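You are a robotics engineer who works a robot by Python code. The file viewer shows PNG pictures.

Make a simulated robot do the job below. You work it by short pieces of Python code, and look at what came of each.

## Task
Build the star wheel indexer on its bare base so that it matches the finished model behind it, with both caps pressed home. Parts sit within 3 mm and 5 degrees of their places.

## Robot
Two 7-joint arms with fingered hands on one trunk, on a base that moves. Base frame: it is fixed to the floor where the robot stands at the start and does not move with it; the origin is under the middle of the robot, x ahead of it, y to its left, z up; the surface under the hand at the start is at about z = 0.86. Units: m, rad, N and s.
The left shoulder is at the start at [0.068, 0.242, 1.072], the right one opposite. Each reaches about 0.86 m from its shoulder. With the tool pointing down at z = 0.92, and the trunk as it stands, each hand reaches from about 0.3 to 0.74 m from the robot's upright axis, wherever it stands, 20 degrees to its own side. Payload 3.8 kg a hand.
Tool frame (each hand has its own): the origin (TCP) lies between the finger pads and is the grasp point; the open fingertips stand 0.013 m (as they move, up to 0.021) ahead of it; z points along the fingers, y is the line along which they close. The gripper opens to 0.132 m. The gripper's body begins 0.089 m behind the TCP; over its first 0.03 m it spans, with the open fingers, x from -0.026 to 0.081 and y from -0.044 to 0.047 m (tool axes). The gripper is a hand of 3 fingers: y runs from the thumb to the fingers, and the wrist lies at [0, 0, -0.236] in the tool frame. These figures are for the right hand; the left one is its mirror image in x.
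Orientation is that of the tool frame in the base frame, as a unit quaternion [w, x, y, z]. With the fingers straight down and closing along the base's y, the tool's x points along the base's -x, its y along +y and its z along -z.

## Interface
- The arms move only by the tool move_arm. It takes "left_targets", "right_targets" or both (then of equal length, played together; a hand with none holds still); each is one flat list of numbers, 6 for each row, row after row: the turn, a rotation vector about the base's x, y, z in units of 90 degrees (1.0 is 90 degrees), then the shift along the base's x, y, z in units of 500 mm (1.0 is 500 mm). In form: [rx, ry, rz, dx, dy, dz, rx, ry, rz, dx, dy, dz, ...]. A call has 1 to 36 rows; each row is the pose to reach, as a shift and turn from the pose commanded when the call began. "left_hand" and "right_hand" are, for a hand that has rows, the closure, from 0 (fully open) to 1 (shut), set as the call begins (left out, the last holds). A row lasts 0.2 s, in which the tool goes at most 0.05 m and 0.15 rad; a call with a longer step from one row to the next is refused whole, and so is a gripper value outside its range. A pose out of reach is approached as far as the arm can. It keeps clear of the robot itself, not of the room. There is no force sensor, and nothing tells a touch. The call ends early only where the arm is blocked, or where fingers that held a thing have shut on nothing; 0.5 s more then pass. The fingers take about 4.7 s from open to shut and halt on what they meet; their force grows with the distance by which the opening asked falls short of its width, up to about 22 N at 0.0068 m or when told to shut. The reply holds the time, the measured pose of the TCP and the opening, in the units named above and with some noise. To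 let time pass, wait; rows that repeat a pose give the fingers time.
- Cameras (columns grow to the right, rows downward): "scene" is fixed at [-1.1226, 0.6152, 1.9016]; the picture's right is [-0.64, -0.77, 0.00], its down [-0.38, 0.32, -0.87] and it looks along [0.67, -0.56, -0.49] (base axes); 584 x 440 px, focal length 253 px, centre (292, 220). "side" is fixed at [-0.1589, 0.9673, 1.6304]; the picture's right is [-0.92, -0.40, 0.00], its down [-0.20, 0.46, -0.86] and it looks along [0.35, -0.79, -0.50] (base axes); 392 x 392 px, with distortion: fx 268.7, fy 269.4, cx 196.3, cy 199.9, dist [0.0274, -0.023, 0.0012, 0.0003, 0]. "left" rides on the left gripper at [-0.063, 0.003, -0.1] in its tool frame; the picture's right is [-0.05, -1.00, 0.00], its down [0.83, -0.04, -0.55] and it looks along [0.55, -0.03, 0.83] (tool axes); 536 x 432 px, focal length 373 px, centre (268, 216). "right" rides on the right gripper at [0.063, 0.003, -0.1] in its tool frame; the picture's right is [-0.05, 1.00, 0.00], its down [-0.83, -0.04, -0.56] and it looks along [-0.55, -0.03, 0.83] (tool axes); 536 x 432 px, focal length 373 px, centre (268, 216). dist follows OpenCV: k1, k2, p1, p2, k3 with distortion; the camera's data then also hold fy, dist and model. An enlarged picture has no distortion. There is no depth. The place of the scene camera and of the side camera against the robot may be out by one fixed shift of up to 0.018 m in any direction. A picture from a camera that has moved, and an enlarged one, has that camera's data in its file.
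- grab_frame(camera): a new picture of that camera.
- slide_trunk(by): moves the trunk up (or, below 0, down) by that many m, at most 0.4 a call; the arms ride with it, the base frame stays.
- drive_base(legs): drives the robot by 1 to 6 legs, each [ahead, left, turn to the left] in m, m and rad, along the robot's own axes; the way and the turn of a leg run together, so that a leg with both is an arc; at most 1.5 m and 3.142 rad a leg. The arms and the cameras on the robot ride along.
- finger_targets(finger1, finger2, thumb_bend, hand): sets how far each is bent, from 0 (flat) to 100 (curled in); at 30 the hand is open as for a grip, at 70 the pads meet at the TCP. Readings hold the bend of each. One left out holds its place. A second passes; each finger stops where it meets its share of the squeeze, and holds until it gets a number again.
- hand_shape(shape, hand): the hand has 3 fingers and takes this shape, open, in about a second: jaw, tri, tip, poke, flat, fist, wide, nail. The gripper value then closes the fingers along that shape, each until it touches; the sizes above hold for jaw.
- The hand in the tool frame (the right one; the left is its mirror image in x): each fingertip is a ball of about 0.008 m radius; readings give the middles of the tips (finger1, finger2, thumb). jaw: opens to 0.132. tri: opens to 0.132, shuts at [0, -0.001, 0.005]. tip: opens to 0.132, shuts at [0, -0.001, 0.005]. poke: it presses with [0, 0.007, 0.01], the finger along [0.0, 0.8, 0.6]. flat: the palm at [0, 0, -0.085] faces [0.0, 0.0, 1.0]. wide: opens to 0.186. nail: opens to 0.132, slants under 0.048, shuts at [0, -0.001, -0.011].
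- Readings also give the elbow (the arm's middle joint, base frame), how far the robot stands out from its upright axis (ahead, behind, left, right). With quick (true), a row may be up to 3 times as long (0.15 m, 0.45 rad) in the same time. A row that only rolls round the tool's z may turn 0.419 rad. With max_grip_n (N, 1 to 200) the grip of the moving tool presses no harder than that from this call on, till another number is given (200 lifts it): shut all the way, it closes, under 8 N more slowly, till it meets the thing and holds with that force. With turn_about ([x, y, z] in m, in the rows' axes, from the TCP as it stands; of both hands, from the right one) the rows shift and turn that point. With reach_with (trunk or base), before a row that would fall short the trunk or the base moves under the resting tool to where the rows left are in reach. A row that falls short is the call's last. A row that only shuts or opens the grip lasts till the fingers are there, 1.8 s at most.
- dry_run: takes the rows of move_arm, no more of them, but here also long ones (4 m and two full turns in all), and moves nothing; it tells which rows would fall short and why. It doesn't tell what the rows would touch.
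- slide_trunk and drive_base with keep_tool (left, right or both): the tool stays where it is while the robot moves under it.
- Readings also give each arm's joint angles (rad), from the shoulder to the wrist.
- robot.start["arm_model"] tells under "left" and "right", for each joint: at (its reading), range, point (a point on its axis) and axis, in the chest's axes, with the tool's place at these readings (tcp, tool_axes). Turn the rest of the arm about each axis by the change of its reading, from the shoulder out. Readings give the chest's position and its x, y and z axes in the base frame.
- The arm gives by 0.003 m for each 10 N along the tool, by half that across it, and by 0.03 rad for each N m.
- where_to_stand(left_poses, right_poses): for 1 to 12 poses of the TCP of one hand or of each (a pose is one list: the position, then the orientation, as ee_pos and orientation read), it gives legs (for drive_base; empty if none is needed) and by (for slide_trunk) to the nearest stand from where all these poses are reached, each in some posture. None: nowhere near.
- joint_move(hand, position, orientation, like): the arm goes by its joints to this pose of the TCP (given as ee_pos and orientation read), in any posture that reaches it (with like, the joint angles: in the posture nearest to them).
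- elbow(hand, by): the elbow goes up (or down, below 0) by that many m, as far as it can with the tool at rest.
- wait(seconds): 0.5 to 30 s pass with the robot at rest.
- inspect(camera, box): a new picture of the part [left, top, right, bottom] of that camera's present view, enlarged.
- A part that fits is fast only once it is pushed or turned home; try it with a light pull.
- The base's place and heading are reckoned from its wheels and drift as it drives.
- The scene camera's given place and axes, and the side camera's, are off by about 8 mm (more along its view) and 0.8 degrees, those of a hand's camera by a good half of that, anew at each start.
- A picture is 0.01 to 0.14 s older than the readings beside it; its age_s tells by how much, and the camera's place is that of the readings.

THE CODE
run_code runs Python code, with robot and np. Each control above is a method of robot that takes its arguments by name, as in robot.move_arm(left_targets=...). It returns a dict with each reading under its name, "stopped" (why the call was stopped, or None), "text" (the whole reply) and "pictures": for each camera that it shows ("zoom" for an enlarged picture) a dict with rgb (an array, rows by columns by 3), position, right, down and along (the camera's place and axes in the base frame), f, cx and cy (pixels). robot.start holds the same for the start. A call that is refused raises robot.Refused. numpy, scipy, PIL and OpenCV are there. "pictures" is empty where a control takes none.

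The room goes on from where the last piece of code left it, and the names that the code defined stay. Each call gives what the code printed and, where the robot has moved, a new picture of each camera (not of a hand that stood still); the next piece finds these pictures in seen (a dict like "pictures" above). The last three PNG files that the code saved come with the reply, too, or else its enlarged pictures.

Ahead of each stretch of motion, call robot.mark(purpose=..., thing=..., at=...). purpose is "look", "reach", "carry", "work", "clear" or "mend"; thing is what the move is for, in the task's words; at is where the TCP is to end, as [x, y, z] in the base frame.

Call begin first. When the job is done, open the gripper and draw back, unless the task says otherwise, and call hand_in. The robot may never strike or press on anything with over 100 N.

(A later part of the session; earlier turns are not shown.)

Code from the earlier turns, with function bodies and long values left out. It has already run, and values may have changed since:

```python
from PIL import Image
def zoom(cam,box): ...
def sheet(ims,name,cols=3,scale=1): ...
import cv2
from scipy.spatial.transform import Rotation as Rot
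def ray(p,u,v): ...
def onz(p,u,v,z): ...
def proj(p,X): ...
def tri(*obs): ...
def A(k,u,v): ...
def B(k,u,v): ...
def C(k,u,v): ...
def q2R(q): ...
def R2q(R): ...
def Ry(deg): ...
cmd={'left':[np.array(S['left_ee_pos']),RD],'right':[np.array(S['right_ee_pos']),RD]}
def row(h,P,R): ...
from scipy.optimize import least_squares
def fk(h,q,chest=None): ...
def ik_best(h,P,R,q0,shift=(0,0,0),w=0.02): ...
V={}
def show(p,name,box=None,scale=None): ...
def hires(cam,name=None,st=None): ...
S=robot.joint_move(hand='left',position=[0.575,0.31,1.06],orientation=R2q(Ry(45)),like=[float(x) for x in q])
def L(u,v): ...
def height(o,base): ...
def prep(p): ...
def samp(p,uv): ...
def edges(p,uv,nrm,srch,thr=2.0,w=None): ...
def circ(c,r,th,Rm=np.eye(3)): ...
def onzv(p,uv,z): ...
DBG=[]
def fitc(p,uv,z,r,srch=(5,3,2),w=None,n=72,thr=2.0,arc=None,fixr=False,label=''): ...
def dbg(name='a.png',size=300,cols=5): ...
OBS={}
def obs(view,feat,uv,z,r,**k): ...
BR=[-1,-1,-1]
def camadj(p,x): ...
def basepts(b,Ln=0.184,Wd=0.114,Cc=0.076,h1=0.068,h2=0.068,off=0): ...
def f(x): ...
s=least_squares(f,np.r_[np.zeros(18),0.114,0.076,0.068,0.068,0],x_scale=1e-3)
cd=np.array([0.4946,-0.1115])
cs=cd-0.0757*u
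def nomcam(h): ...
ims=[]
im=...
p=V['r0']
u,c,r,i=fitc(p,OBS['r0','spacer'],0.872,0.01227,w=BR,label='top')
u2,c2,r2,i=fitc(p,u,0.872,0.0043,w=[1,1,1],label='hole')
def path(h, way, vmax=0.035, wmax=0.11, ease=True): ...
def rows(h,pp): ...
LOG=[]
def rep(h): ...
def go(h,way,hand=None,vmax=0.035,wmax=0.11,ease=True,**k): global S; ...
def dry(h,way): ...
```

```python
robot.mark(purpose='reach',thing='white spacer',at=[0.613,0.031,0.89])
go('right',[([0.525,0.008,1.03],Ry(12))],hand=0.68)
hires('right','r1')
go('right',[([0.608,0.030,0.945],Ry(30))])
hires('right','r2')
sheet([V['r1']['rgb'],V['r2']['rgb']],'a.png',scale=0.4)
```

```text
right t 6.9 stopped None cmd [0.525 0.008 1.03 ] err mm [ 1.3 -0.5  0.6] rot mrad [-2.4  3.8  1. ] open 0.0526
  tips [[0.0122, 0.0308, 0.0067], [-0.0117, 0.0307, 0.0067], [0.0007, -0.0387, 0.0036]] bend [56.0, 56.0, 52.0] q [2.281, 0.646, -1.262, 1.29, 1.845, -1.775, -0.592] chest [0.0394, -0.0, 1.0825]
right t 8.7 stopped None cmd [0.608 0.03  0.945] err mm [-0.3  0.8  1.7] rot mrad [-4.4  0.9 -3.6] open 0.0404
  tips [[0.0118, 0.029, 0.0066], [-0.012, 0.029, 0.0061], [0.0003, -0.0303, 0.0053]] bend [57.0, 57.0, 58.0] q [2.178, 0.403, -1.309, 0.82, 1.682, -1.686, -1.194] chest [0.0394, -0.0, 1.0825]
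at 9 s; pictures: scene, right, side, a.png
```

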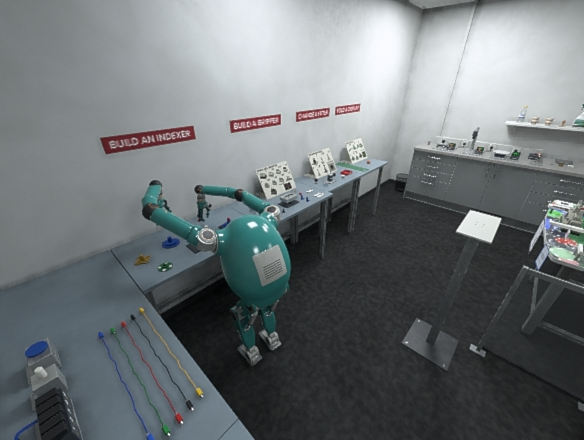

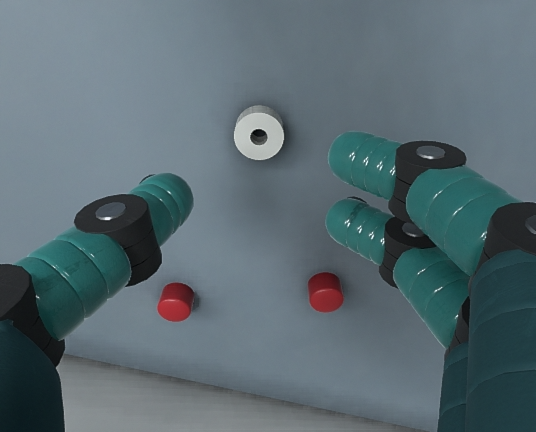

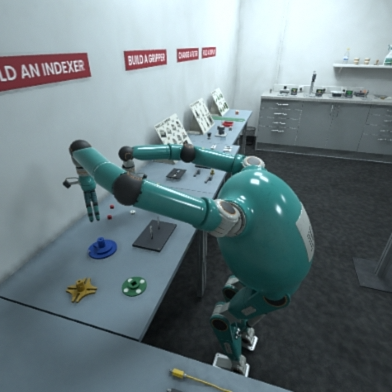

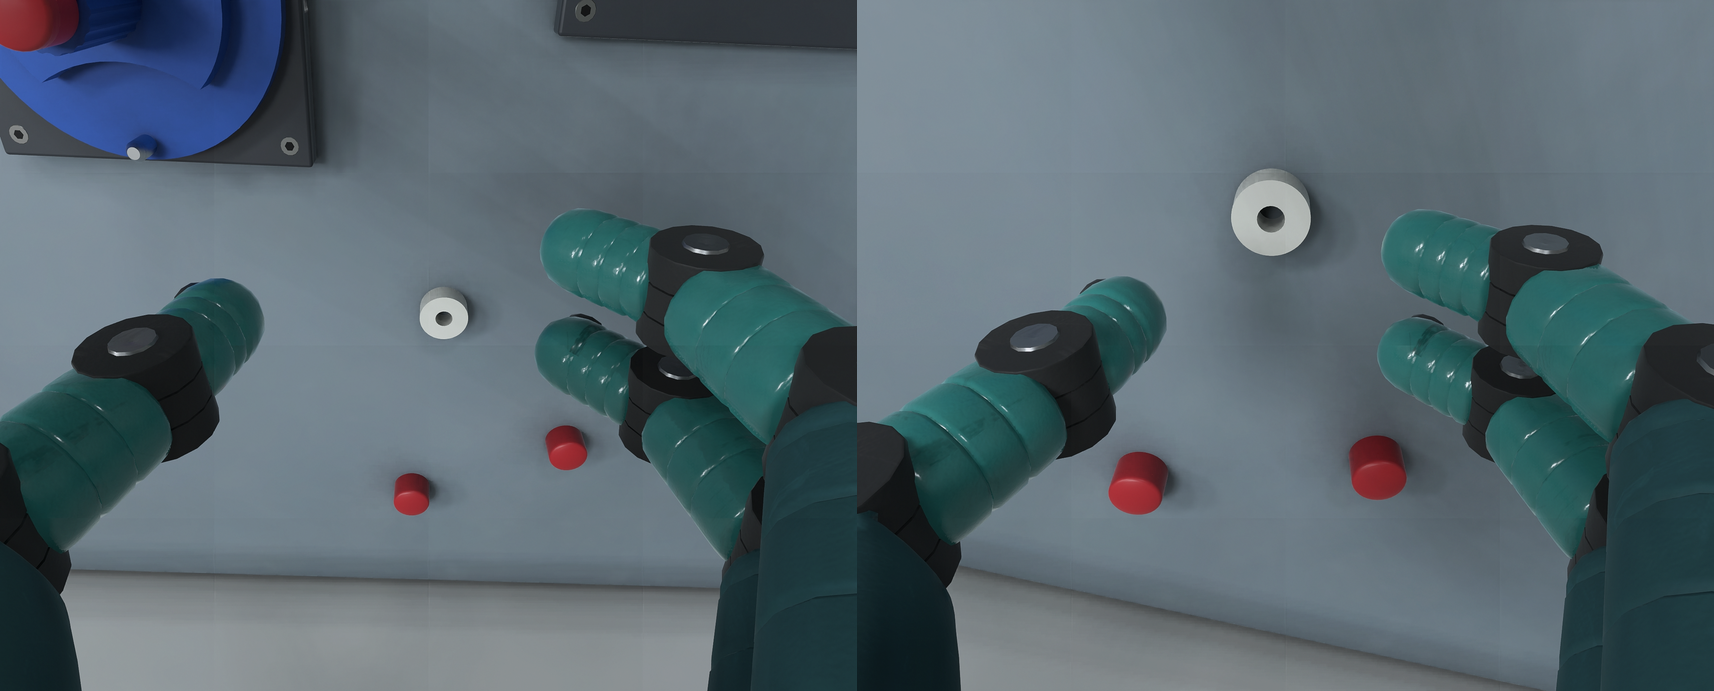

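```python
from scipy.spatial import ConvexHull
TH=np.linspace(0,2*np.pi,96,endpoint=False)
def capmodel(c,R=0.011,H=0.015,fl=0.002,Rm=np.eye(3)):
    # c: centre of the top face
    P=[circ([0,0,-H],R,TH)]+[circ([0,0,-fl+fl*np.sin(a)],R-fl+fl*np.cos(a),TH) for a in np.linspace(0,np.pi/2,6)]
    return np.vstack(P)@Rm.T+c
def outline(u,n=120):
    h=u[ConvexHull(u).vertices];h=np.vstack([h,h[:1]]);d=np.diff(h,axis=0);l=np.linalg.norm(d,axis=1);T=np.r_[0,np.cumsum(l)]
    t=(np.arange(n)+0.5)/n*T[-1];i=np.searchsorted(T,t)-1
    return h[i]+d[i]*((t-T[i])/l[i])[:,None],np.stack([d[i,1],-d[i,0]],-1)/l[i][:,None]
def fitcap(view,feat,uv,z,dims=(0.011,0.015,0.002),free=True,srch=(14,5,2)):
    p=V[view];c=onz(p,uv[0],uv[1],z);x=np.r_[c[:2],dims]
    M=lambda x:proj(p,capmodel([x[0],x[1],z],*(x[2:] if free else dims)))
    for s in srch:
        u,nr=outline(M(x));e,ok,b=edges(p,u,nr,s,3,[-1,1,0.0])
        e,nr=e[ok],nr[ok]
        f=lambda x:np.r_[(e*nr).sum(1)-(nr@M(x).T).max(1),(x[4]-dims[2])/0.0003]
        x=least_squares(f,x,loss='soft_l1',f_scale=0.5,x_scale=1e-3).x
    c=np.array([x[0],x[1],z]);OBS[view,feat]=proj(p,c);DBG.append((p,outline(M(x),50)[0],view+feat))
    print(view,feat,c,x[2:]*1000,'inl',(np.abs(f(x))<0.8).mean().round(2))
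obs('r1','sFR',(585/.4,10/.4),0.876,0.0037,w=BR)
obs('r1','m1',(289/.4,146/.4),0.876,0.0037,w=BR)
obs('r1','m3',(18/.4,134/.4),0.876,0.0037,w=BR)
RAD={}
for v,uv in (('r0',OBS['r0','spacer']),('r1',(444/.4,318/.4)),('r2',((1271-857)/.4,218/.4))):
    c,r=obs(v,'spacer',uv,0.876,0.012,w=BR,srch=(8,3,2));RAD[v,'spacer']=r/((c-V[v]['position'])@V[v]['along'])*V[v]['f']
fitcap('r0','capA',(637*2,632*2),0.88);fitcap('r0','capB',(783*2,566*2),0.88)
fitcap('r1','capA',(412/.4,501/.4),0.88);fitcap('r1','capB',(568/.4,455/.4),0.88)
fitcap('r2','capA',((1136-857)/.4,494/.4),0.88);fitcap('r2','capB',((1379-857)/.4,480/.4),0.88)
dbg()
for v in('r0','r1','r2'):
    pp=V[v];st=pp['st'];R_=q2R(st['right_orientation']).as_matrix();Rc=pp['cmd'][1].as_matrix()
    print(v,R_.T@(pp['position']-st['right_ee_pos']),R_.T@pp['right'],R_.T@pp['along'],'|',Rc.T@(pp['position']-pp['cmd'][0]),Rc.T@pp['right'],Rc.T@pp['along'])
```

```text
r1 sFR [1464.7   26.2] [0.4719 0.0591 0.876 ] r 3.82 inl 0.76
r1 m1 [724.6 365.9] [ 0.5396 -0.0491  0.876 ] r 3.69 inl 1.00
r1 m3 [ 46.6 336.4] [ 0.5524 -0.1608  0.876 ] r 3.68 inl 0.93
r0 spacer [1276.6  923.6] [0.6128 0.0306 0.876 ] r 12.12 inl 1.00
r1 spacer [1110.7  797.1] [0.6128 0.0296 0.876 ] r 12.10 inl 0.97
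r2 spacer [1035.6  548.7] [0.6152 0.0287 0.876 ] r 12.07 inl 0.99
r0 capA [0.745 0.033 0.88 ] [10.9439 15.7734  2.0093] inl 1.0
r0 capB [0.6918 0.1173 0.88  ] [10.9684 15.8093  2.0117] inl 0.99
r1 capA [0.7448 0.032  0.88  ] [10.9201 15.8872  1.9841] inl 0.98
r1 capB [0.6916 0.1164 0.88  ] [10.9966 15.8515  2.0346] inl 0.99
r2 capA [0.7466 0.031  0.88  ] [11.001  15.7088  2.0844] inl 1.0
r2 capB [0.6936 0.1154 0.88  ] [11.0283 15.8187  2.0983] inl 0.98
r0 [ 0.0638  0.0024 -0.102 ] [-0.0539  0.9986 -0.0007] [-0.5567 -0.0294  0.8302] | [ 0.0636  0.0024 -0.1021] [-0.0539  0.9986 -0.0006] [-0.555  -0.0294  0.8313]
r1 [ 0.0644  0.0039 -0.1009] [-0.0535  0.9987 -0.0016] [-0.5538 -0.0283  0.8321] | [ 0.0628  0.0032 -0.1018] [-0.0525  0.9987  0.0002] [-0.5504 -0.0291  0.8344]
r2 [ 0.0627  0.0028 -0.1007] [-0.0532  0.9986 -0.0001] [-0.5552 -0.0295  0.8312] | [ 0.0622  0.0042 -0.1026] [-0.0567  0.9984  0.0034] [-0.5526 -0.0343  0.8327]
at 9 s; pictures: a.png
```

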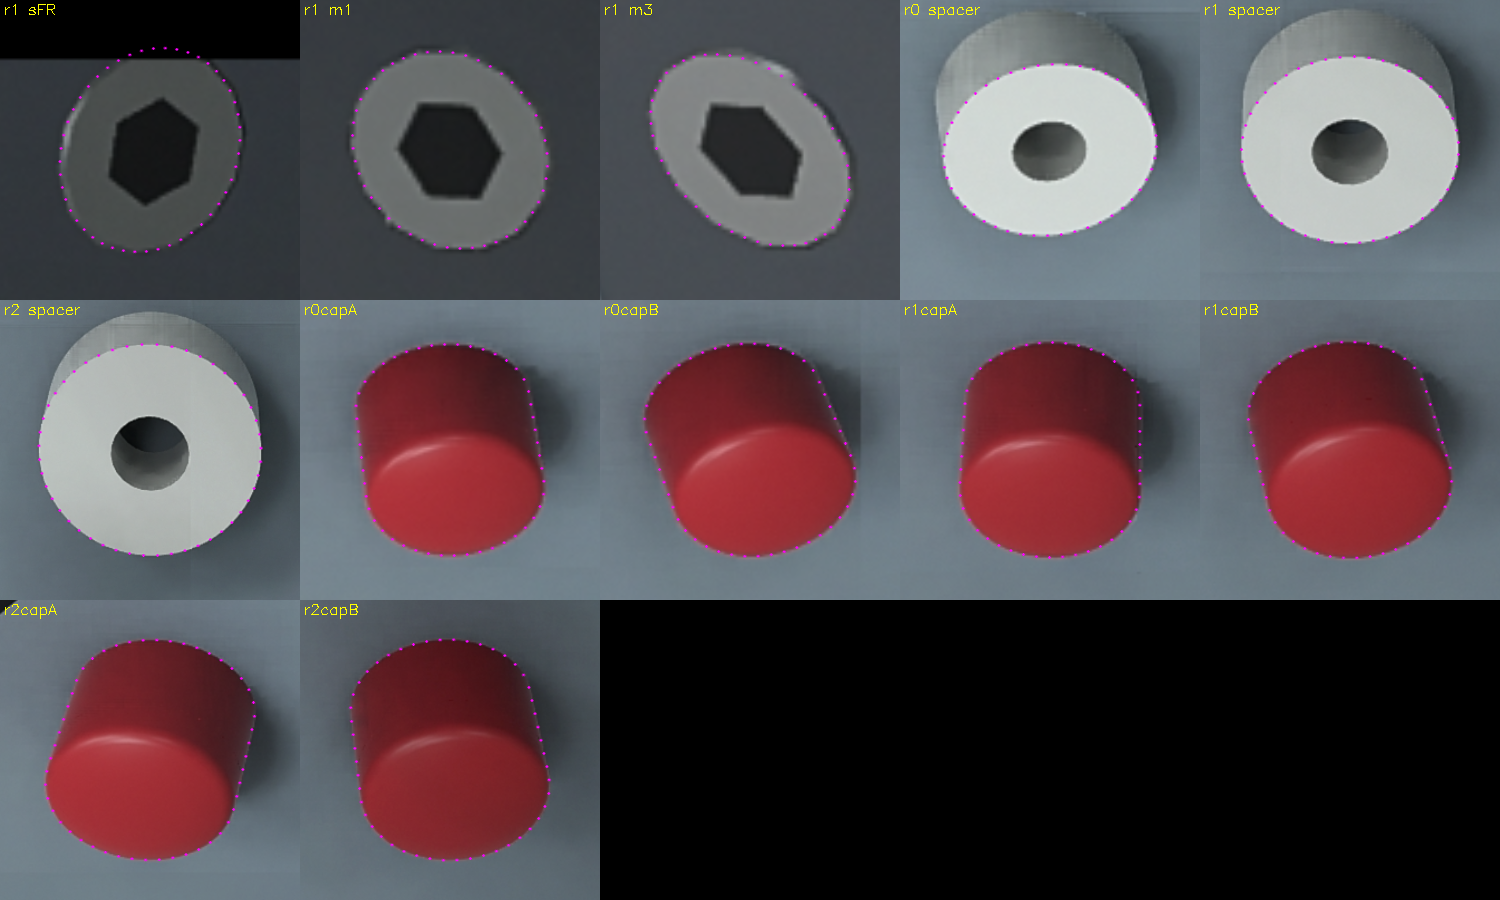

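```python
def nomcam(h):
    s=1 if h=='right' else -1
    rt=np.array([-0.0528,s*0.9986,0]);al=np.array([-s*0.555,-0.0293,0.8313]);rt/=np.linalg.norm(rt);al-=rt*(al@rt);al/=np.linalg.norm(al)
    return dict(position=np.array([s*0.0632,0.003,-0.1012]),right=rt,down=np.cross(al,rt),along=al,f=1490.8,cx=1072.,cy=864.)
NC={h:nomcam(h) for h in('left','right')}
def axes(p): return np.c_[p['right'],p['down'],p['along']]
def toolof(p):
    if 'tool' not in p:
        nc=NC[p['cam']];Rm=Rot.from_matrix(axes(p)@axes(nc).T).as_matrix();p['tool']=(p['position']-Rm@nc['position'],Rm)
    return p['tool']
HE={'left':np.zeros(6),'right':np.zeros(6),'side':np.zeros(6)}
def setax(p,pos,Ax):
    q=dict(p);q['position']=pos;q['right'],q['down'],q['along']=Ax.T;return q
def toolcam(h,he=None):
    he=HE[h] if he is None else he
    return setax(NC[h],NC[h]['position']+he[:3],Rot.from_rotvec(he[3:]).as_matrix()@axes(NC[h]))
def cal(p,he=None,dv=np.zeros(6)):
    h=p['cam'];he=HE[h] if he is None else he
    if h=='side': return camadj(p,he)
    P,Rm=toolof(p);P=P+dv[:3];Rm=Rot.from_rotvec(dv[3:]).as_matrix()@Rm;tc=toolcam(h,he)
    q=setax(p,P+Rm@tc['position'],Rm@axes(tc));q['tool']=(P,Rm);return q
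DV={};W={}
def BA(sp=0.0003,sr=0.001,verbose=True):
    views=sorted({v for v,_ in OBS if V[v]['cam']!='side'})
    struct=['sFL','sNL','sFR','sNR','t1','t2','m1','m2','m3','m4']
    free=sorted({k for _,k in OBS if k not in struct and sum(kk==k for _,kk in OBS)>1})
    x0=list(np.r_[HE['left'],HE['right'],HE['side']])+[0.41,0.146,0.876,np.radians(96.5),0.182,0.1125,0.075,0.067,0.455,-0.115,np.radians(6.5)]
    for k in free:
        x0+=list(W[k] if k in W else tri(*[(cal(V[v]),*OBS[v,kk]) for v,kk in OBS if kk==k])[0])
    for v in views: x0+=list(DV.get(v,np.zeros(6)))
    n0=29;n1=n0+3*len(free)
    def unpack(x):
        he={'left':x[:6],'right':x[6:12],'side':x[12:18]}
        w=basepts(x[18:22],x[22],x[23],x[24],x[25],x[25]);m=basepts([x[26],x[27],x[20],x[28]],x[22],x[23],x[24],x[25],x[25])
        w.update(m1=m['sNL'],m3=m['sFL'],m2=m['sNR'],m4=m['sFR'],mt1=m['t1'],mt2=m['t2'])
        for i,k in enumerate(free): w[k]=x[n0+3*i:n0+3*i+3]
        return he,w,{v:x[n1+6*i:n1+6*i+6] for i,v in enumerate(views)}
    keys=[(v,k) for v,k in OBS if k in struct or k in free]
    def f(x):
        he,w,dv=unpack(x);cams={v:cal(V[v],he[V[v]['cam']],dv.get(v)) for v in {v for v,_ in keys}}
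        r=[(proj(cams[v],w[k])-OBS[v,k])/0.35 for v,k in keys]
        for h in he: r.append(he[h]/(np.r_[[0.003]*3,[0.008]*3] if h!='side' else np.r_[[0.012]*3,[0.014]*3]))
        for v in dv: r.append(dv[v]/np.r_[[sp]*3,[sr]*3])
        if 'capA' in w and 'capB' in w: r.append([(w['capA'][2]-w['capB'][2])/1e-4,(w['capA'][2]-w['spacer'][2]-0.005)/3e-4])
        return np.concatenate(r)
    s=least_squares(f,np.array(x0),x_scale=1e-3,loss='soft_l1',f_scale=2.5)
    he,w,dv=unpack(s.x);HE.update(he);W.update(w);DV.update(dv);W['par']=s.x[18:29]
    sd=np.sqrt(np.diag(np.linalg.inv(s.jac.T@s.jac)))
    if verbose:
        for i,h in enumerate(he): print(h,(he[h]*1000).round(1),'+-',(sd[6*i:6*i+6]*1000).round(1))
        print('par',s.x[18:29],np.degrees(s.x[[21,28]]))
        for k in ['t1','t2']+free: print(k,w[k])
        for v in dv: print(v,(dv[v]*1000).round(2))
        res=np.linalg.norm(s.fun[:2*len(keys)].reshape(-1,2),axis=1)*0.35
        print('px rms',np.sqrt((res**2).mean()).round(2),[(keys[i],res[i].round(1)) for i in np.where(res>0.8)[0]])
def cv(v): prep(V[v]); return cal(V[v],None,DV.get(v,np.zeros(6)))
BA()
def tipsdraw(v,name='a.png'):
    h=V[v]['cam'];nc=toolcam(h);im=V[v]['rgb'].copy()
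    for t,r in zip(V[v]['st'][h+'_fingertips'],(0.008,0.008,0.009)):
        t=np.array(t);d=t-nc['position'];d/=np.linalg.norm(d)
        a=np.cross(d,[0,0,1.]);a/=np.linalg.norm(a);b=np.cross(d,a)
        for x in proj(nc,circ(t,r,np.linspace(0,6.28,40),np.c_[a,b,d])): cv2.circle(im,(int(x[0]),int(x[1])),2,(255,255,0),-1)
    show(im,name,box=[450,350,1700,1150])
tipsdraw('r2')
```

```text
left [ 2.2  2.2 -1.8 -8.8  7.2  9.5] +- [1.3 1.2 2.2 1.2 1.3 4.6]
right [-3.1  3.   1.5  5.6 -2.3 -1.9] +- [1.7 1.4 2.2 1.9 1.7 4.5]
side [-4.8  3.5 -2.7 -1.   3.4 11.5] +- [4.6 4.1 3.6 1.7 1.9 4.7]
par [ 0.4087  0.1454  0.8755  1.6909  0.1831  0.1126  0.0754  0.0673  0.459  -0.113   0.1171] [96.8822  6.7089]
t1 [0.4042 0.1829 0.9428]
t2 [0.4132 0.108  0.9428]
capA [0.7494 0.035  0.8784]
capB [0.6954 0.1193 0.8784]
spacer [0.6174 0.0325 0.8735]
l1 [-0.03  0.    0.02  0.02  0.12 -0.12]
r0 [-0.18 -0.01  0.08 -0.01  0.11  0.09]
r1 [ 0.51  0.1  -0.1   0.19 -0.16 -0.55]
r2 [-0.23 -0.09 -0.   -0.26 -0.06  0.46]
px rms 0.13 []
at 9 s; pictures: a.png
```

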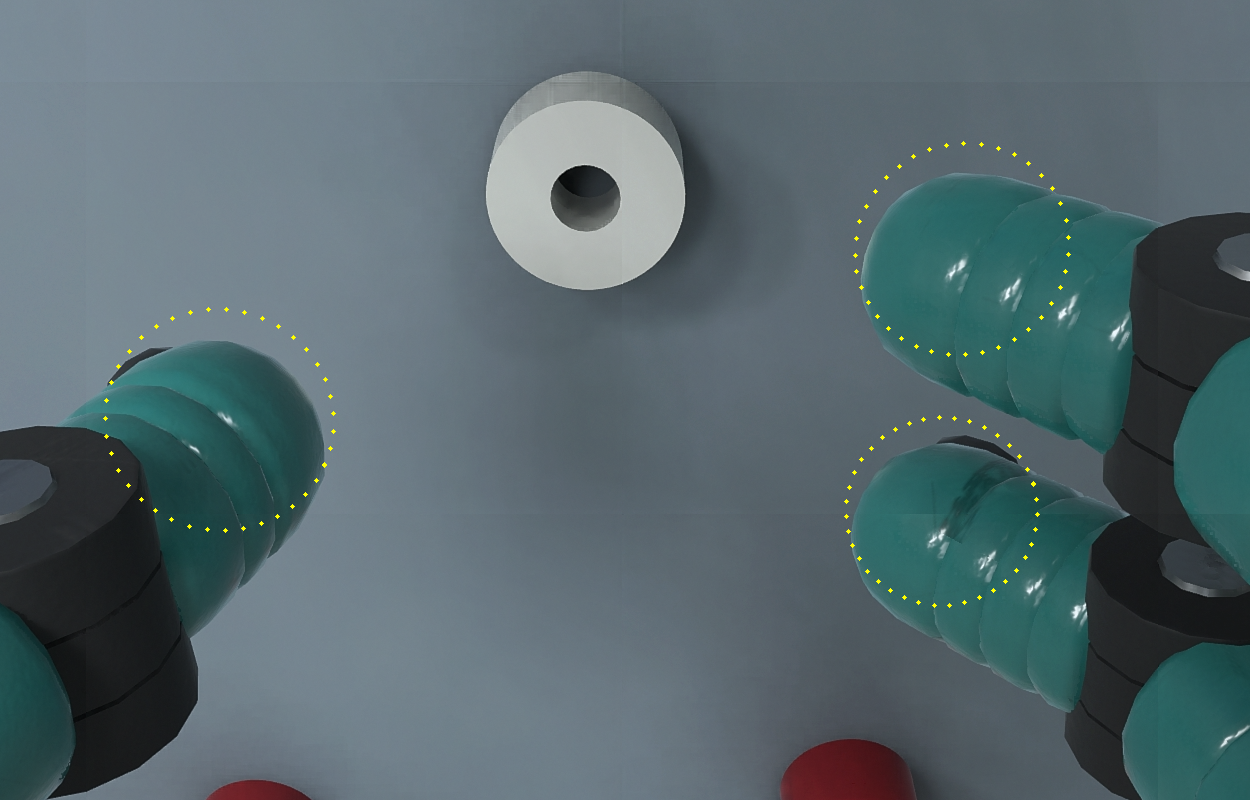

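```python
TIPS=[]
for v,cam_,offs in (('r0',NC['right'],[(1.5,-1.5),(12,0)]),('l1',NC['left'],[(-16,-12),(-11,-10)]),('r2',toolcam('right'),[(6,30),(6,26),(-10,32)])):
    h=V[v]['cam']
    for t,o in zip(V[v]['st'][h+'_fingertips'],offs): TIPS.append((h,np.array(t),proj(cam_,np.array(t))+o))
import inspect as _i
_ls=least_squares
def BA(sp=0.0003,sr=0.0008,verbose=True,ndv=99):
    views=[v for v in V if V[v]['cam']!='side' and any(v==vv for vv,_ in OBS)]
    struct=['sFL','sNL','sFR','sNR','t1','t2','m1','m2','m3','m4']
    free=sorted({k for _,k in OBS if k not in struct and sum(kk==k for _,kk in OBS)>1})
    x0=list(np.r_[HE['left'],HE['right'],HE['side']])+list(W['par'])
    for k in free:
        x0+=list(W[k] if k in W else tri(*[(cal(V[v]),*OBS[v,kk]) for v,kk in OBS if kk==k])[0])
    for v in views: x0+=list(DV.get(v,np.zeros(6)))
    n0=29;n1=n0+3*len(free)
    def unpack(x):
        he={'left':x[:6],'right':x[6:12],'side':x[12:18]}
        w=basepts(x[18:22],x[22],x[23],x[24],x[25],x[25]);m=basepts([x[26],x[27],x[20],x[28]],x[22],x[23],x[24],x[25],x[25])
        w.update(m1=m['sNL'],m3=m['sFL'],m2=m['sNR'],m4=m['sFR'],mt1=m['t1'],mt2=m['t2'])
        for i,k in enumerate(free): w[k]=x[n0+3*i:n0+3*i+3]
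        return he,w,{v:x[n1+6*i:n1+6*i+6] for i,v in enumerate(views)}
    keys=[(v,k) for v,k in OBS if k in struct or k in free]
    def f(x):
        he,w,dv=unpack(x);cams={v:cal(V[v],he[V[v]['cam']],dv.get(v)) for v in {v for v,_ in keys}}
        r=[(proj(cams[v],w[k])-OBS[v,k])/0.35 for v,k in keys]
        for h in he: r.append(he[h]/(np.r_[[0.003]*3,[0.008]*3] if h!='side' else np.r_[[0.012]*3,[0.014]*3]))
        for v in dv: r.append(dv[v]/np.r_[[sp]*3,[sr]*3])
        tc={h:toolcam(h,he[h]) for h in NC}
        for h,t,u in TIPS: r.append((proj(tc[h],t)-u)/[12,7])
        r.append([(w['capA'][2]-w['capB'][2])/1e-4,(w['capA'][2]-w['spacer'][2]-0.005)/3e-4])
        return np.concatenate(r)
    s=least_squares(f,np.array(x0),x_scale=1e-3,loss='soft_l1',f_scale=2.5,max_nfev=25)
    he,w,dv=unpack(s.x);HE.update(he);W.update(w);DV.update(dv);W['par']=s.x[18:29]
    sd=np.sqrt(np.diag(np.linalg.inv(s.jac.T@s.jac)))
    if verbose:
        for i,h in enumerate(he): print(h,(he[h]*1000).round(1),'+-',(sd[6*i:6*i+6]*1000).round(1))
        print('par',s.x[18:29],np.degrees(s.x[[21,28]]))
        for k in ['t1','t2']+free: print(k,w[k])
        for v in views[-ndv:]: print(v,(dv[v]*1000).round(2))
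        res=np.linalg.norm(s.fun[:2*len(keys)].reshape(-1,2),axis=1)*0.35
        print('px rms',np.sqrt((res**2).mean()).round(2),[(keys[i],res[i].round(1)) for i in np.where(res>0.8)[0]])
BA()
def terr(v):
    P,Rm=cv(v)['tool'];c=V[v]['cmd']
    e=P-c[0];er=Rot.from_matrix(Rm@c[1].as_matrix().T).as_rotvec()
    print(v,'tool',P,'err',(e*1000).round(2),(er*1000).round(1));return e,er
e,er=terr('r2')
assert np.linalg.norm(W['spacer']-[0.617,0.0325,0.874])<0.004
tgt=W['spacer']-Ry(30).apply([0,0.0012,0]);tgt[2]=W['spacer'][2]-0.011+0.0143+0.004
print(tgt)
go('right',[(tgt-e+[0,0,0.025],Ry(30)),(tgt-e,Ry(30))],vmax=0.02)
hires('right','r3');terr('r3')
show(V['r3'],'a.png',scale=0.6)
```

```text
left [ 2.4 -0.1  2.4 -8.7  7.4 16.3] +- [0.5 0.8 0.9 1.  1.2 2.9]
right [-2.6  3.4  5.2  4.6 -1.6  4.6] +- [0.6 0.5 0.8 1.7 1.5 2.8]
side [ 2.8  5.4 -8.  -0.9  3.3  4.6] +- [3.6 2.7 2.9 1.7 1.9 3.2]
par [ 0.4091  0.1458  0.8723  1.6839  0.1825  0.1123  0.0752  0.0671  0.4575 -0.1123  0.1103] [96.4827  6.3201]
t1 [0.4048 0.1831 0.9394]
t2 [0.4133 0.1084 0.9394]
capA [0.7484 0.0334 0.8749]
capB [0.6951 0.118  0.8749]
spacer [0.6166 0.0318 0.87  ]
r0 [-0.02  0.19 -0.06  0.11  0.25  0.2 ]
l1 [-0.21  0.16  0.16  0.09  0.17 -0.12]
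r1 [ 0.56  0.02 -0.13  0.13 -0.26 -0.61]
r2 [-0.24 -0.41  0.04 -0.28 -0.13  0.31]
px rms 0.16 []
r2 tool [0.608  0.0304 0.9463] err [0.04 0.45 1.28] [-4.5  0.6 -3.6]
Traceback (most recent call last):
  File "code18", line 49, in <module>
    assert np.linalg.norm(W['spacer']-[0.617,0.0325,0.874])<0.004
           ^^^^^^^^^^^^^^^^^^^^^^^^^^^^^^^^^^^^^^^^^^^^^^^^^^^^^^
AssertionError
at 9 s; pictures: none, as the robot has not moved
```

```python
tgt=W['spacer']-Ry(30).apply([0,0.0012,0]);tgt[2]=0.8600+0.0143+0.0015
print(tgt)
robot.mark(purpose='reach',thing='white spacer',at=[float(x) for x in tgt])
go('right',[(tgt-e+[0,0,0.025],Ry(30)),(tgt-e,Ry(30))],vmax=0.018)
hires('right','r3');terr('r3')
p=cv('r3');u,c,r,i=fitc(p,proj(p,W['spacer']),W['spacer'][2],0.012,w=BR,srch=(15,5,2));print(c,r,i,p['tool'][1].T@(c-p['tool'][0]));DBG.clear()
show(V['r3'],'a.png',scale=0.6)
```

```text
[0.6172 0.0307 0.8758]
right t 10.1 stopped None cmd [0.6172 0.0303 0.8745] err mm [ 0.4 -1.6 -0.5] rot mrad [-3.9 -1.  -3.6] open 0.0404
  tips [[0.0118, 0.029, 0.0066], [-0.012, 0.029, 0.0061], [0.0003, -0.0303, 0.0053]] bend [57.0, 57.0, 58.0] q [2.086, 0.37, -1.367, 0.801, 1.653, -1.569, -1.213] chest [0.0387, -0.0004, 1.0819]
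r3 tool [0.6184 0.0312 0.8744] err [ 1.19  0.9  -0.1 ] [-4.2 -2.6 -3.1]
[0.6168 0.0321 0.87  ] 0.011477627703819942 0.05555555555555555 [0.0009 0.0016 0.0044]
at 10 s; pictures: scene, right, side, a.png
```

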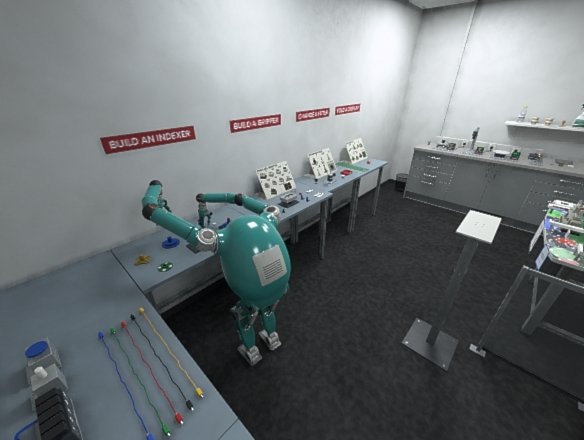

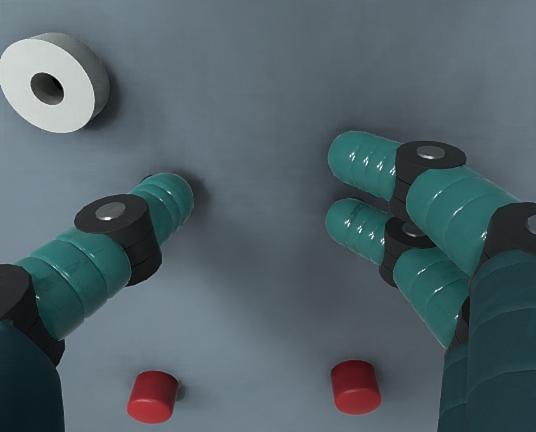

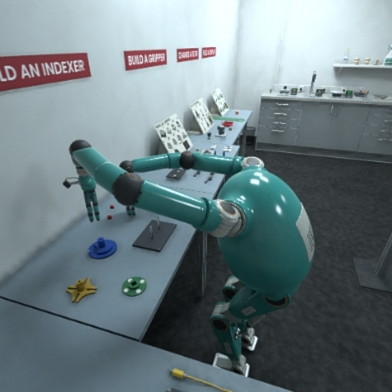

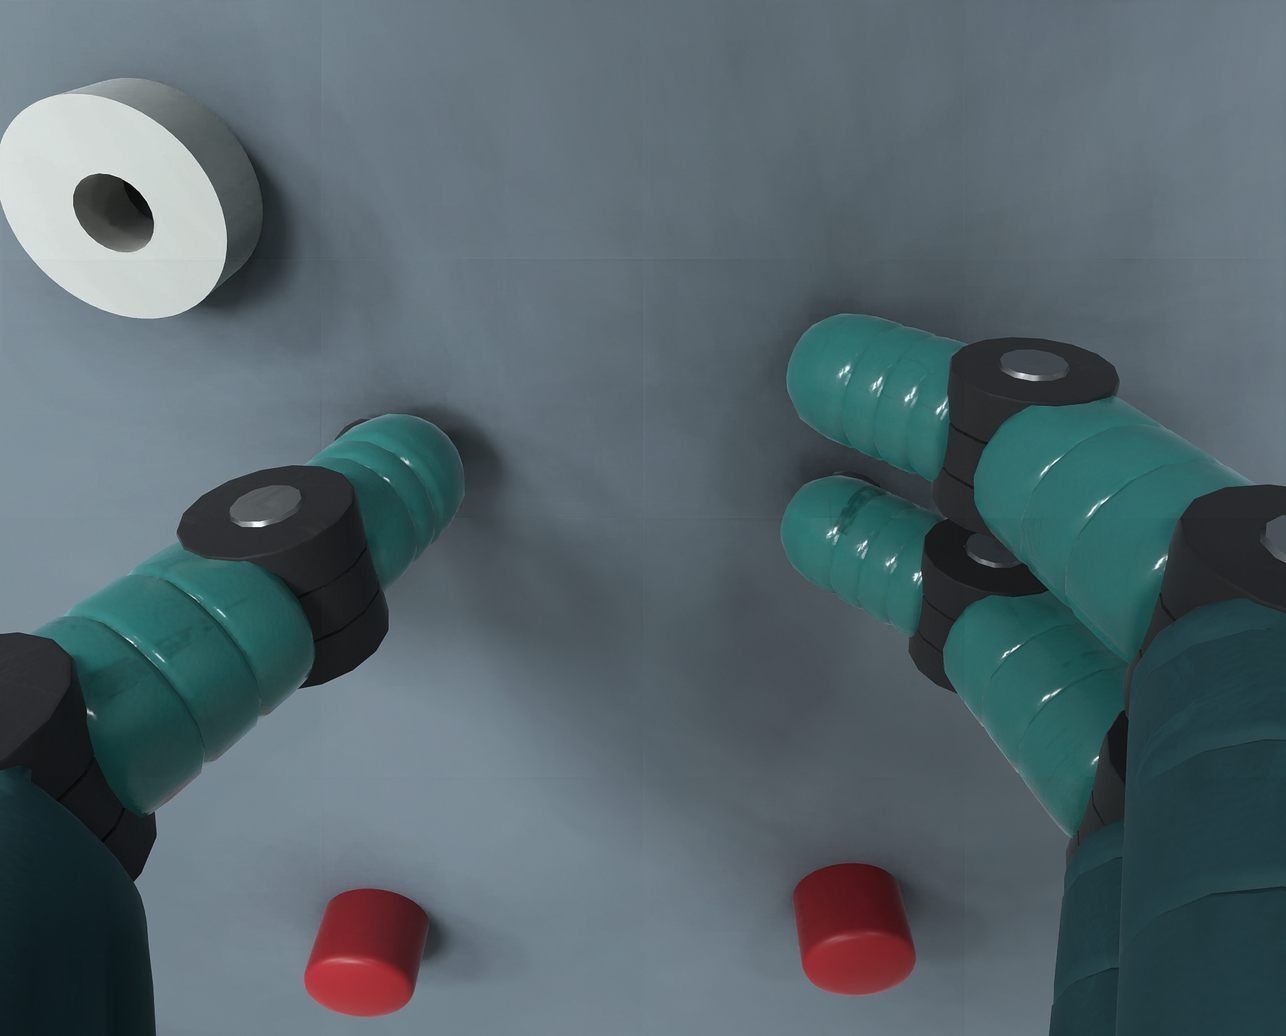

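```python
fitcap('r3','capA',(359/.6,988/.6),0.88);fitcap('r3','capB',(859/.6,964/.6),0.88)
BA(ndv=2)
p=cv('r3');u,c,r,i=fitc(p,(113/.6,212/.6),W['spacer'][2],0.012,w=BR,srch=(15,5,2),label='spacer');print(c,r,i,c-W['spacer'])
sp2=c;OBS['r3','spacer2']=u
dbg()
hires('left','l1b');show(V['l1b'],'b.png',scale=0.5)
print(V['l1b']['position']-V['l1']['position'])
sheet([zoom('side',[50,180,190,320])['rgb']],'c.png',scale=2)
```

```text
r3 capA [0.7471 0.0318 0.88  ] [11.0423 15.7376  2.0879] inl 1.0
r3 capB [0.6941 0.1164 0.88  ] [11.0964 15.8226  2.0903] inl 1.0
left [ 2.5  0.6  2.8 -8.5  7.4 14.5] +- [0.5 0.8 0.8 1.  1.2 2.8]
right [-2.6  3.2  5.3  3.3 -1.9  3. ] +- [0.6 0.5 0.8 1.4 1.4 2.7]
side [ 1.8  4.  -8.7 -0.9  3.4  6.4] +- [3.5 2.7 2.9 1.7 2.  3.1]
par [ 0.409   0.146   0.8721  1.6858  0.1824  0.1122  0.0752  0.067   0.4579 -0.1118  0.1118] [96.587   6.4029]
t1 [0.4047 0.1833 0.9392]
t2 [0.4133 0.1087 0.9392]
capA [0.7482 0.0343 0.875 ]
capB [0.695  0.1187 0.875 ]
spacer [0.6167 0.0324 0.87  ]
r2 [-0.22 -0.01  0.16 -0.07 -0.29  0.54]
r3 [-0.09 -0.79 -0.14 -0.11  0.06 -0.42]
px rms 0.18 []
[ 0.6132 -0.0346  0.87  ] 0.01210950710347444 0.8888888888888888 [-0.0034 -0.067   0.    ]
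[-0.0002  0.0001  0.0001]
at 10 s; pictures: a.png, b.png, c.png
```

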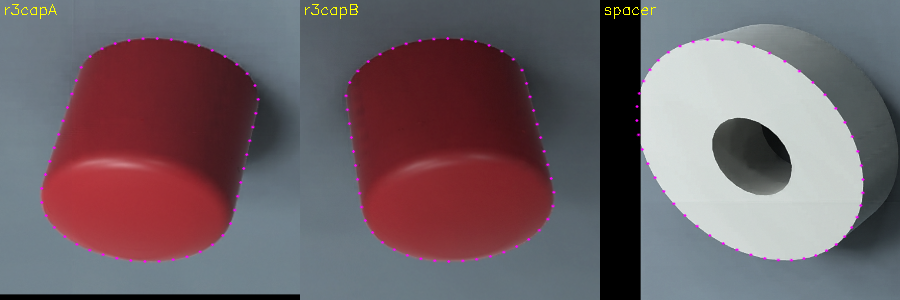

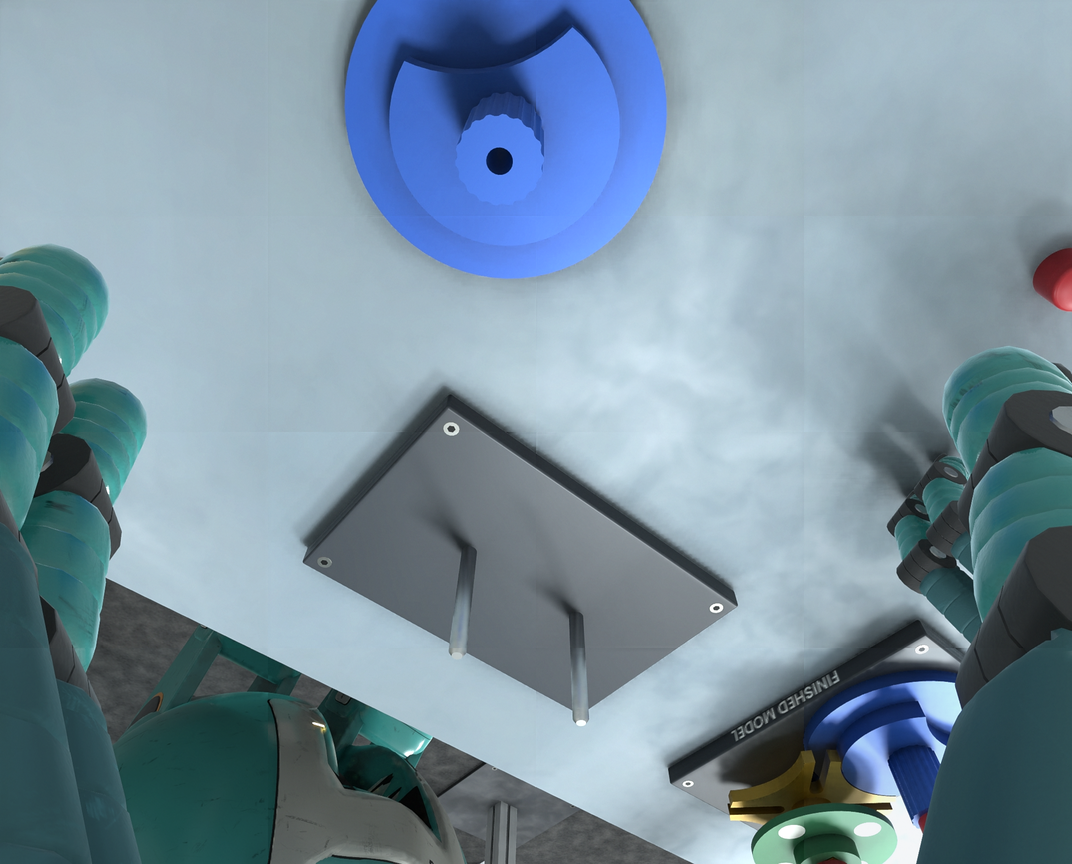

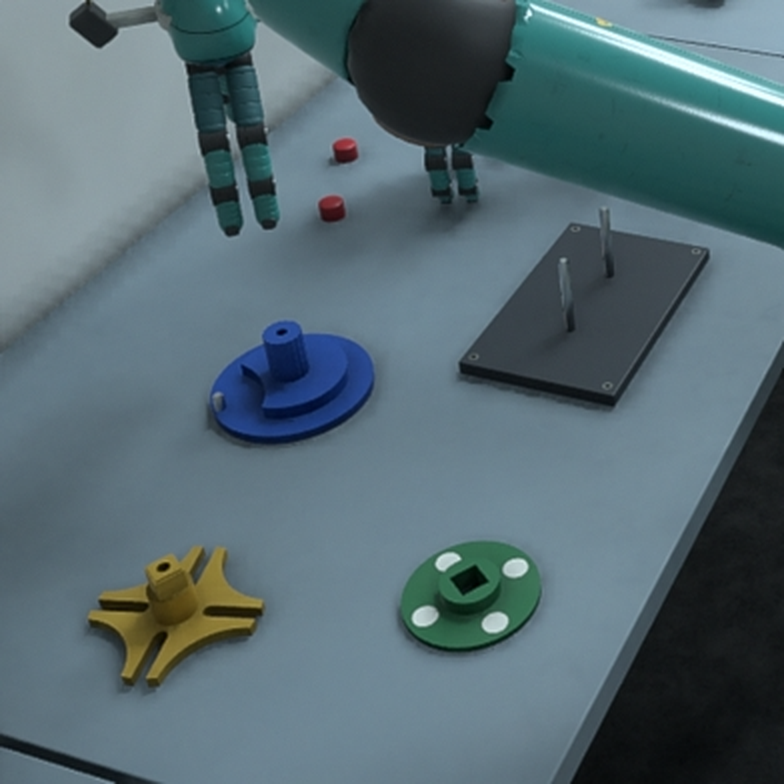

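```python
e,er=terr('r3')
tgt=sp2-Ry(30).apply([0,0.0012,0]);tgt[2]=0.8745
e[2]=0
robot.mark(purpose='mend',thing='white spacer',at=[float(x) for x in tgt])
c0=cmd['right'][0]
go('right',[(c0+[0,-0.002,0.026],Ry(30)),(c0+[0,-0.02,0.036],Ry(30)),(tgt-e+[0,0.012,0.036],Ry(30)),(tgt-e+[0,0,0.026],Ry(30)),(tgt-e,Ry(30))],vmax=0.016)
hires('right','r4');terr('r4')
p=cv('r4');u,c,r,i=fitc(p,proj(p,sp2),sp2[2],0.012,w=BR,srch=(20,5,2));print(c,r,i,p['tool'][1].T@(c-p['tool'][0]));DBG.clear()
show(V['r4'],'a.png',scale=0.6)
```

```text
r3 tool [0.6183 0.0304 0.8743] err [ 1.1   0.11 -0.23] [-4.3 -2.5 -3.5]
right t 12.5 stopped None cmd [ 0.6127 -0.0358  0.8745] err mm [ 0.2 -0.3  1.7] rot mrad [-3.3 -3.  -6. ] open 0.0404
  tips [[0.0118, 0.029, 0.0066], [-0.012, 0.029, 0.0061], [0.0003, -0.0303, 0.0053]] bend [57.0, 57.0, 58.0] q [2.039, 0.595, -1.365, 1.073, 1.656, -1.56, -1.171] chest [0.0387, -0.0001, 1.0815]
r4 tool [ 0.613  -0.0359  0.8756] err [ 0.24 -0.13  1.12] [-5.1 -1.1 -3.9]
[ 0.6137 -0.0347  0.87  ] 0.012259725155789639 0.9861111111111112 [-0.0013  0.0007  0.0056]
at 13 s; pictures: scene, right, side, a.png
```

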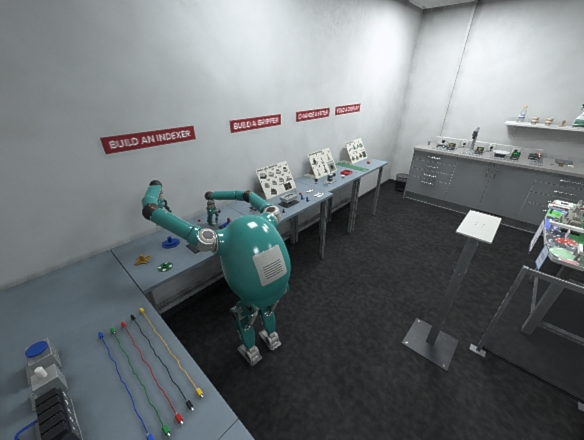

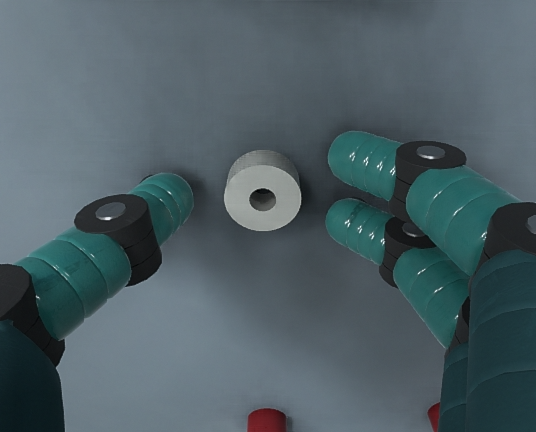

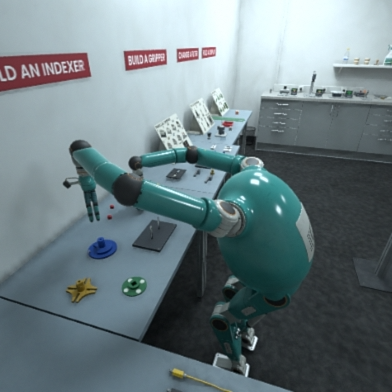

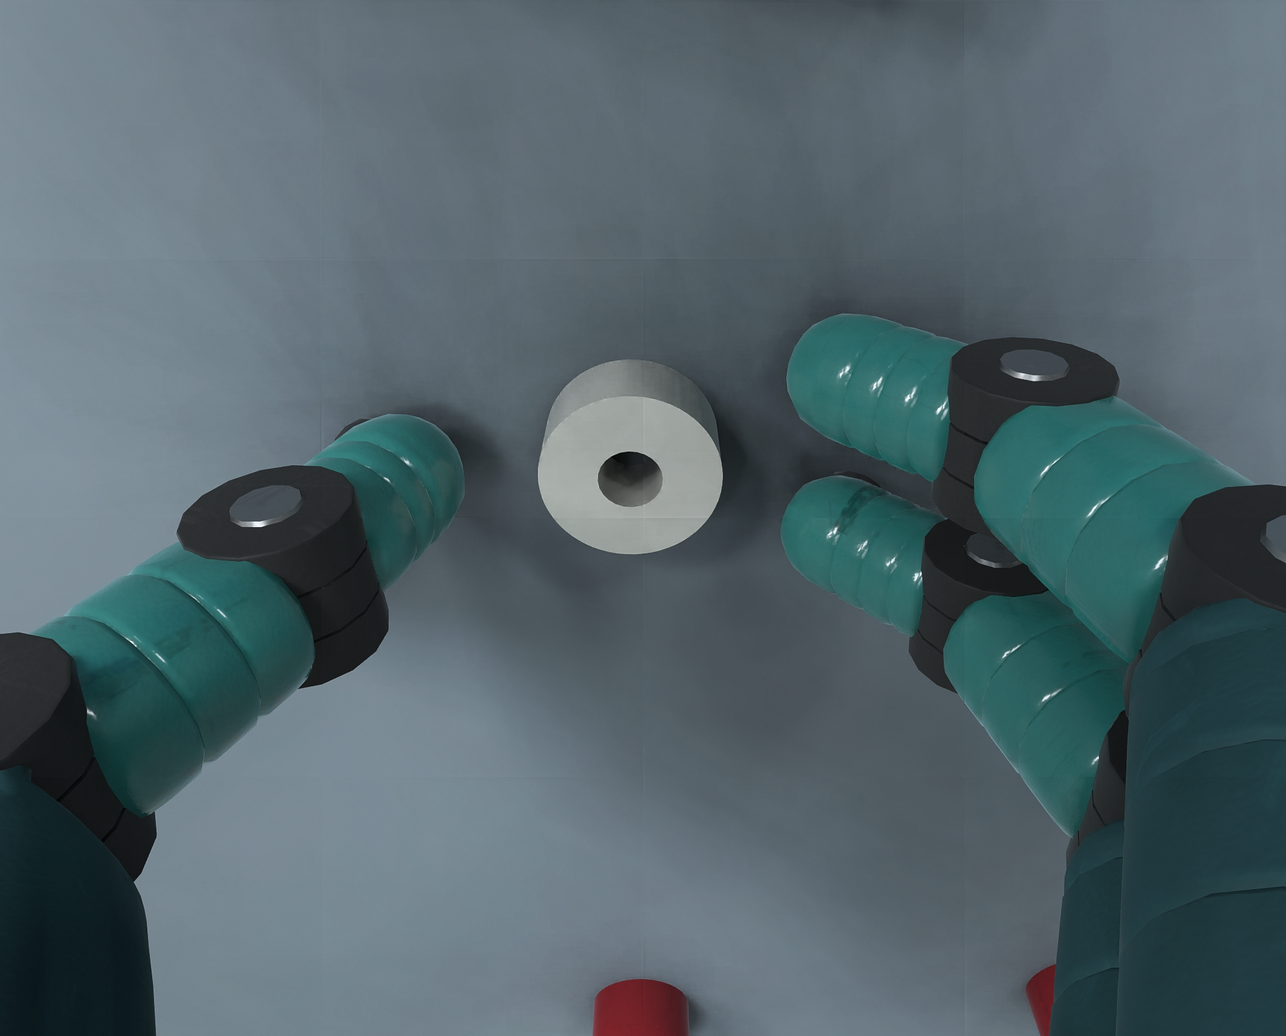

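```python
for v in ('r0','r1','r2'):
    u,c,r,i=fitc(cv(v),OBS[v,'spacer'],W['spacer'][2],0.012,w=BR);print(v,r)
DBG.clear()
robot.mark(purpose='reach',thing='white spacer',at=[float(x) for x in cmd['right'][0]])
t_=cmd['right'][0]+Ry(30).apply([-0.0007,-0.0003,0.001])
go('right',[(t_,Ry(30))])
def grip(h,val,n=1,**k):
    global S
    S=robot.move_arm(**{h+'_targets':[0.0]*6*n,h+'_hand':val},**k);rep(h)
grip('right',1.0,max_grip_n=8)
hires('right','r5');terr('r5')
p=cv('r5');u,c,r,i=fitc(p,proj(p,sp2),sp2[2],0.012,w=BR,srch=(20,5,2));print(c,r,i,p['tool'][1].T@(c-p['tool'][0]));DBG.clear()
show(V['r5'],'a.png',box=[450,350,1700,1150])
```

```text
r0 0.012145459915220135
r1 0.012149242911060553
r2 0.01213832082460802
right t 13.1 stopped None cmd [ 0.6135 -0.0357  0.8735] err mm [ 0.1 -1.2  1.2] rot mrad [-1.9 -0.5 -3.6] open 0.0406
  tips [[0.0118, 0.029, 0.0066], [-0.012, 0.029, 0.0061], [0.0003, -0.0303, 0.0053]] bend [57.0, 57.0, 58.0] q [2.037, 0.595, -1.365, 1.07, 1.656, -1.56, -1.176] chest [0.0385, -0.0001, 1.0815]
right t 14.7 stopped None cmd [ 0.6135 -0.0357  0.8735] err mm [ 0.2 -1.4  0.9] rot mrad [-1.9 -0.5 -3.6] open 0.0144
  tips [[0.012, 0.016, 0.0051], [-0.0124, 0.0179, 0.005], [0.0002, -0.0152, 0.0037]] bend [65.0, 65.0, 66.0] q [2.037, 0.595, -1.365, 1.07, 1.656, -1.56, -1.175] chest [0.0386, -0.0001, 1.0815]
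r5 tool [ 0.6129 -0.0355  0.8751] err [-0.59  0.21  1.61] [-3.4 -0.2 -4.5]
[ 0.6134 -0.0342  0.87  ] 0.01240949571271547 0.18055555555555555 [-0.0011  0.0009  0.0051]
at 15 s; pictures: scene, right, side, a.png
```

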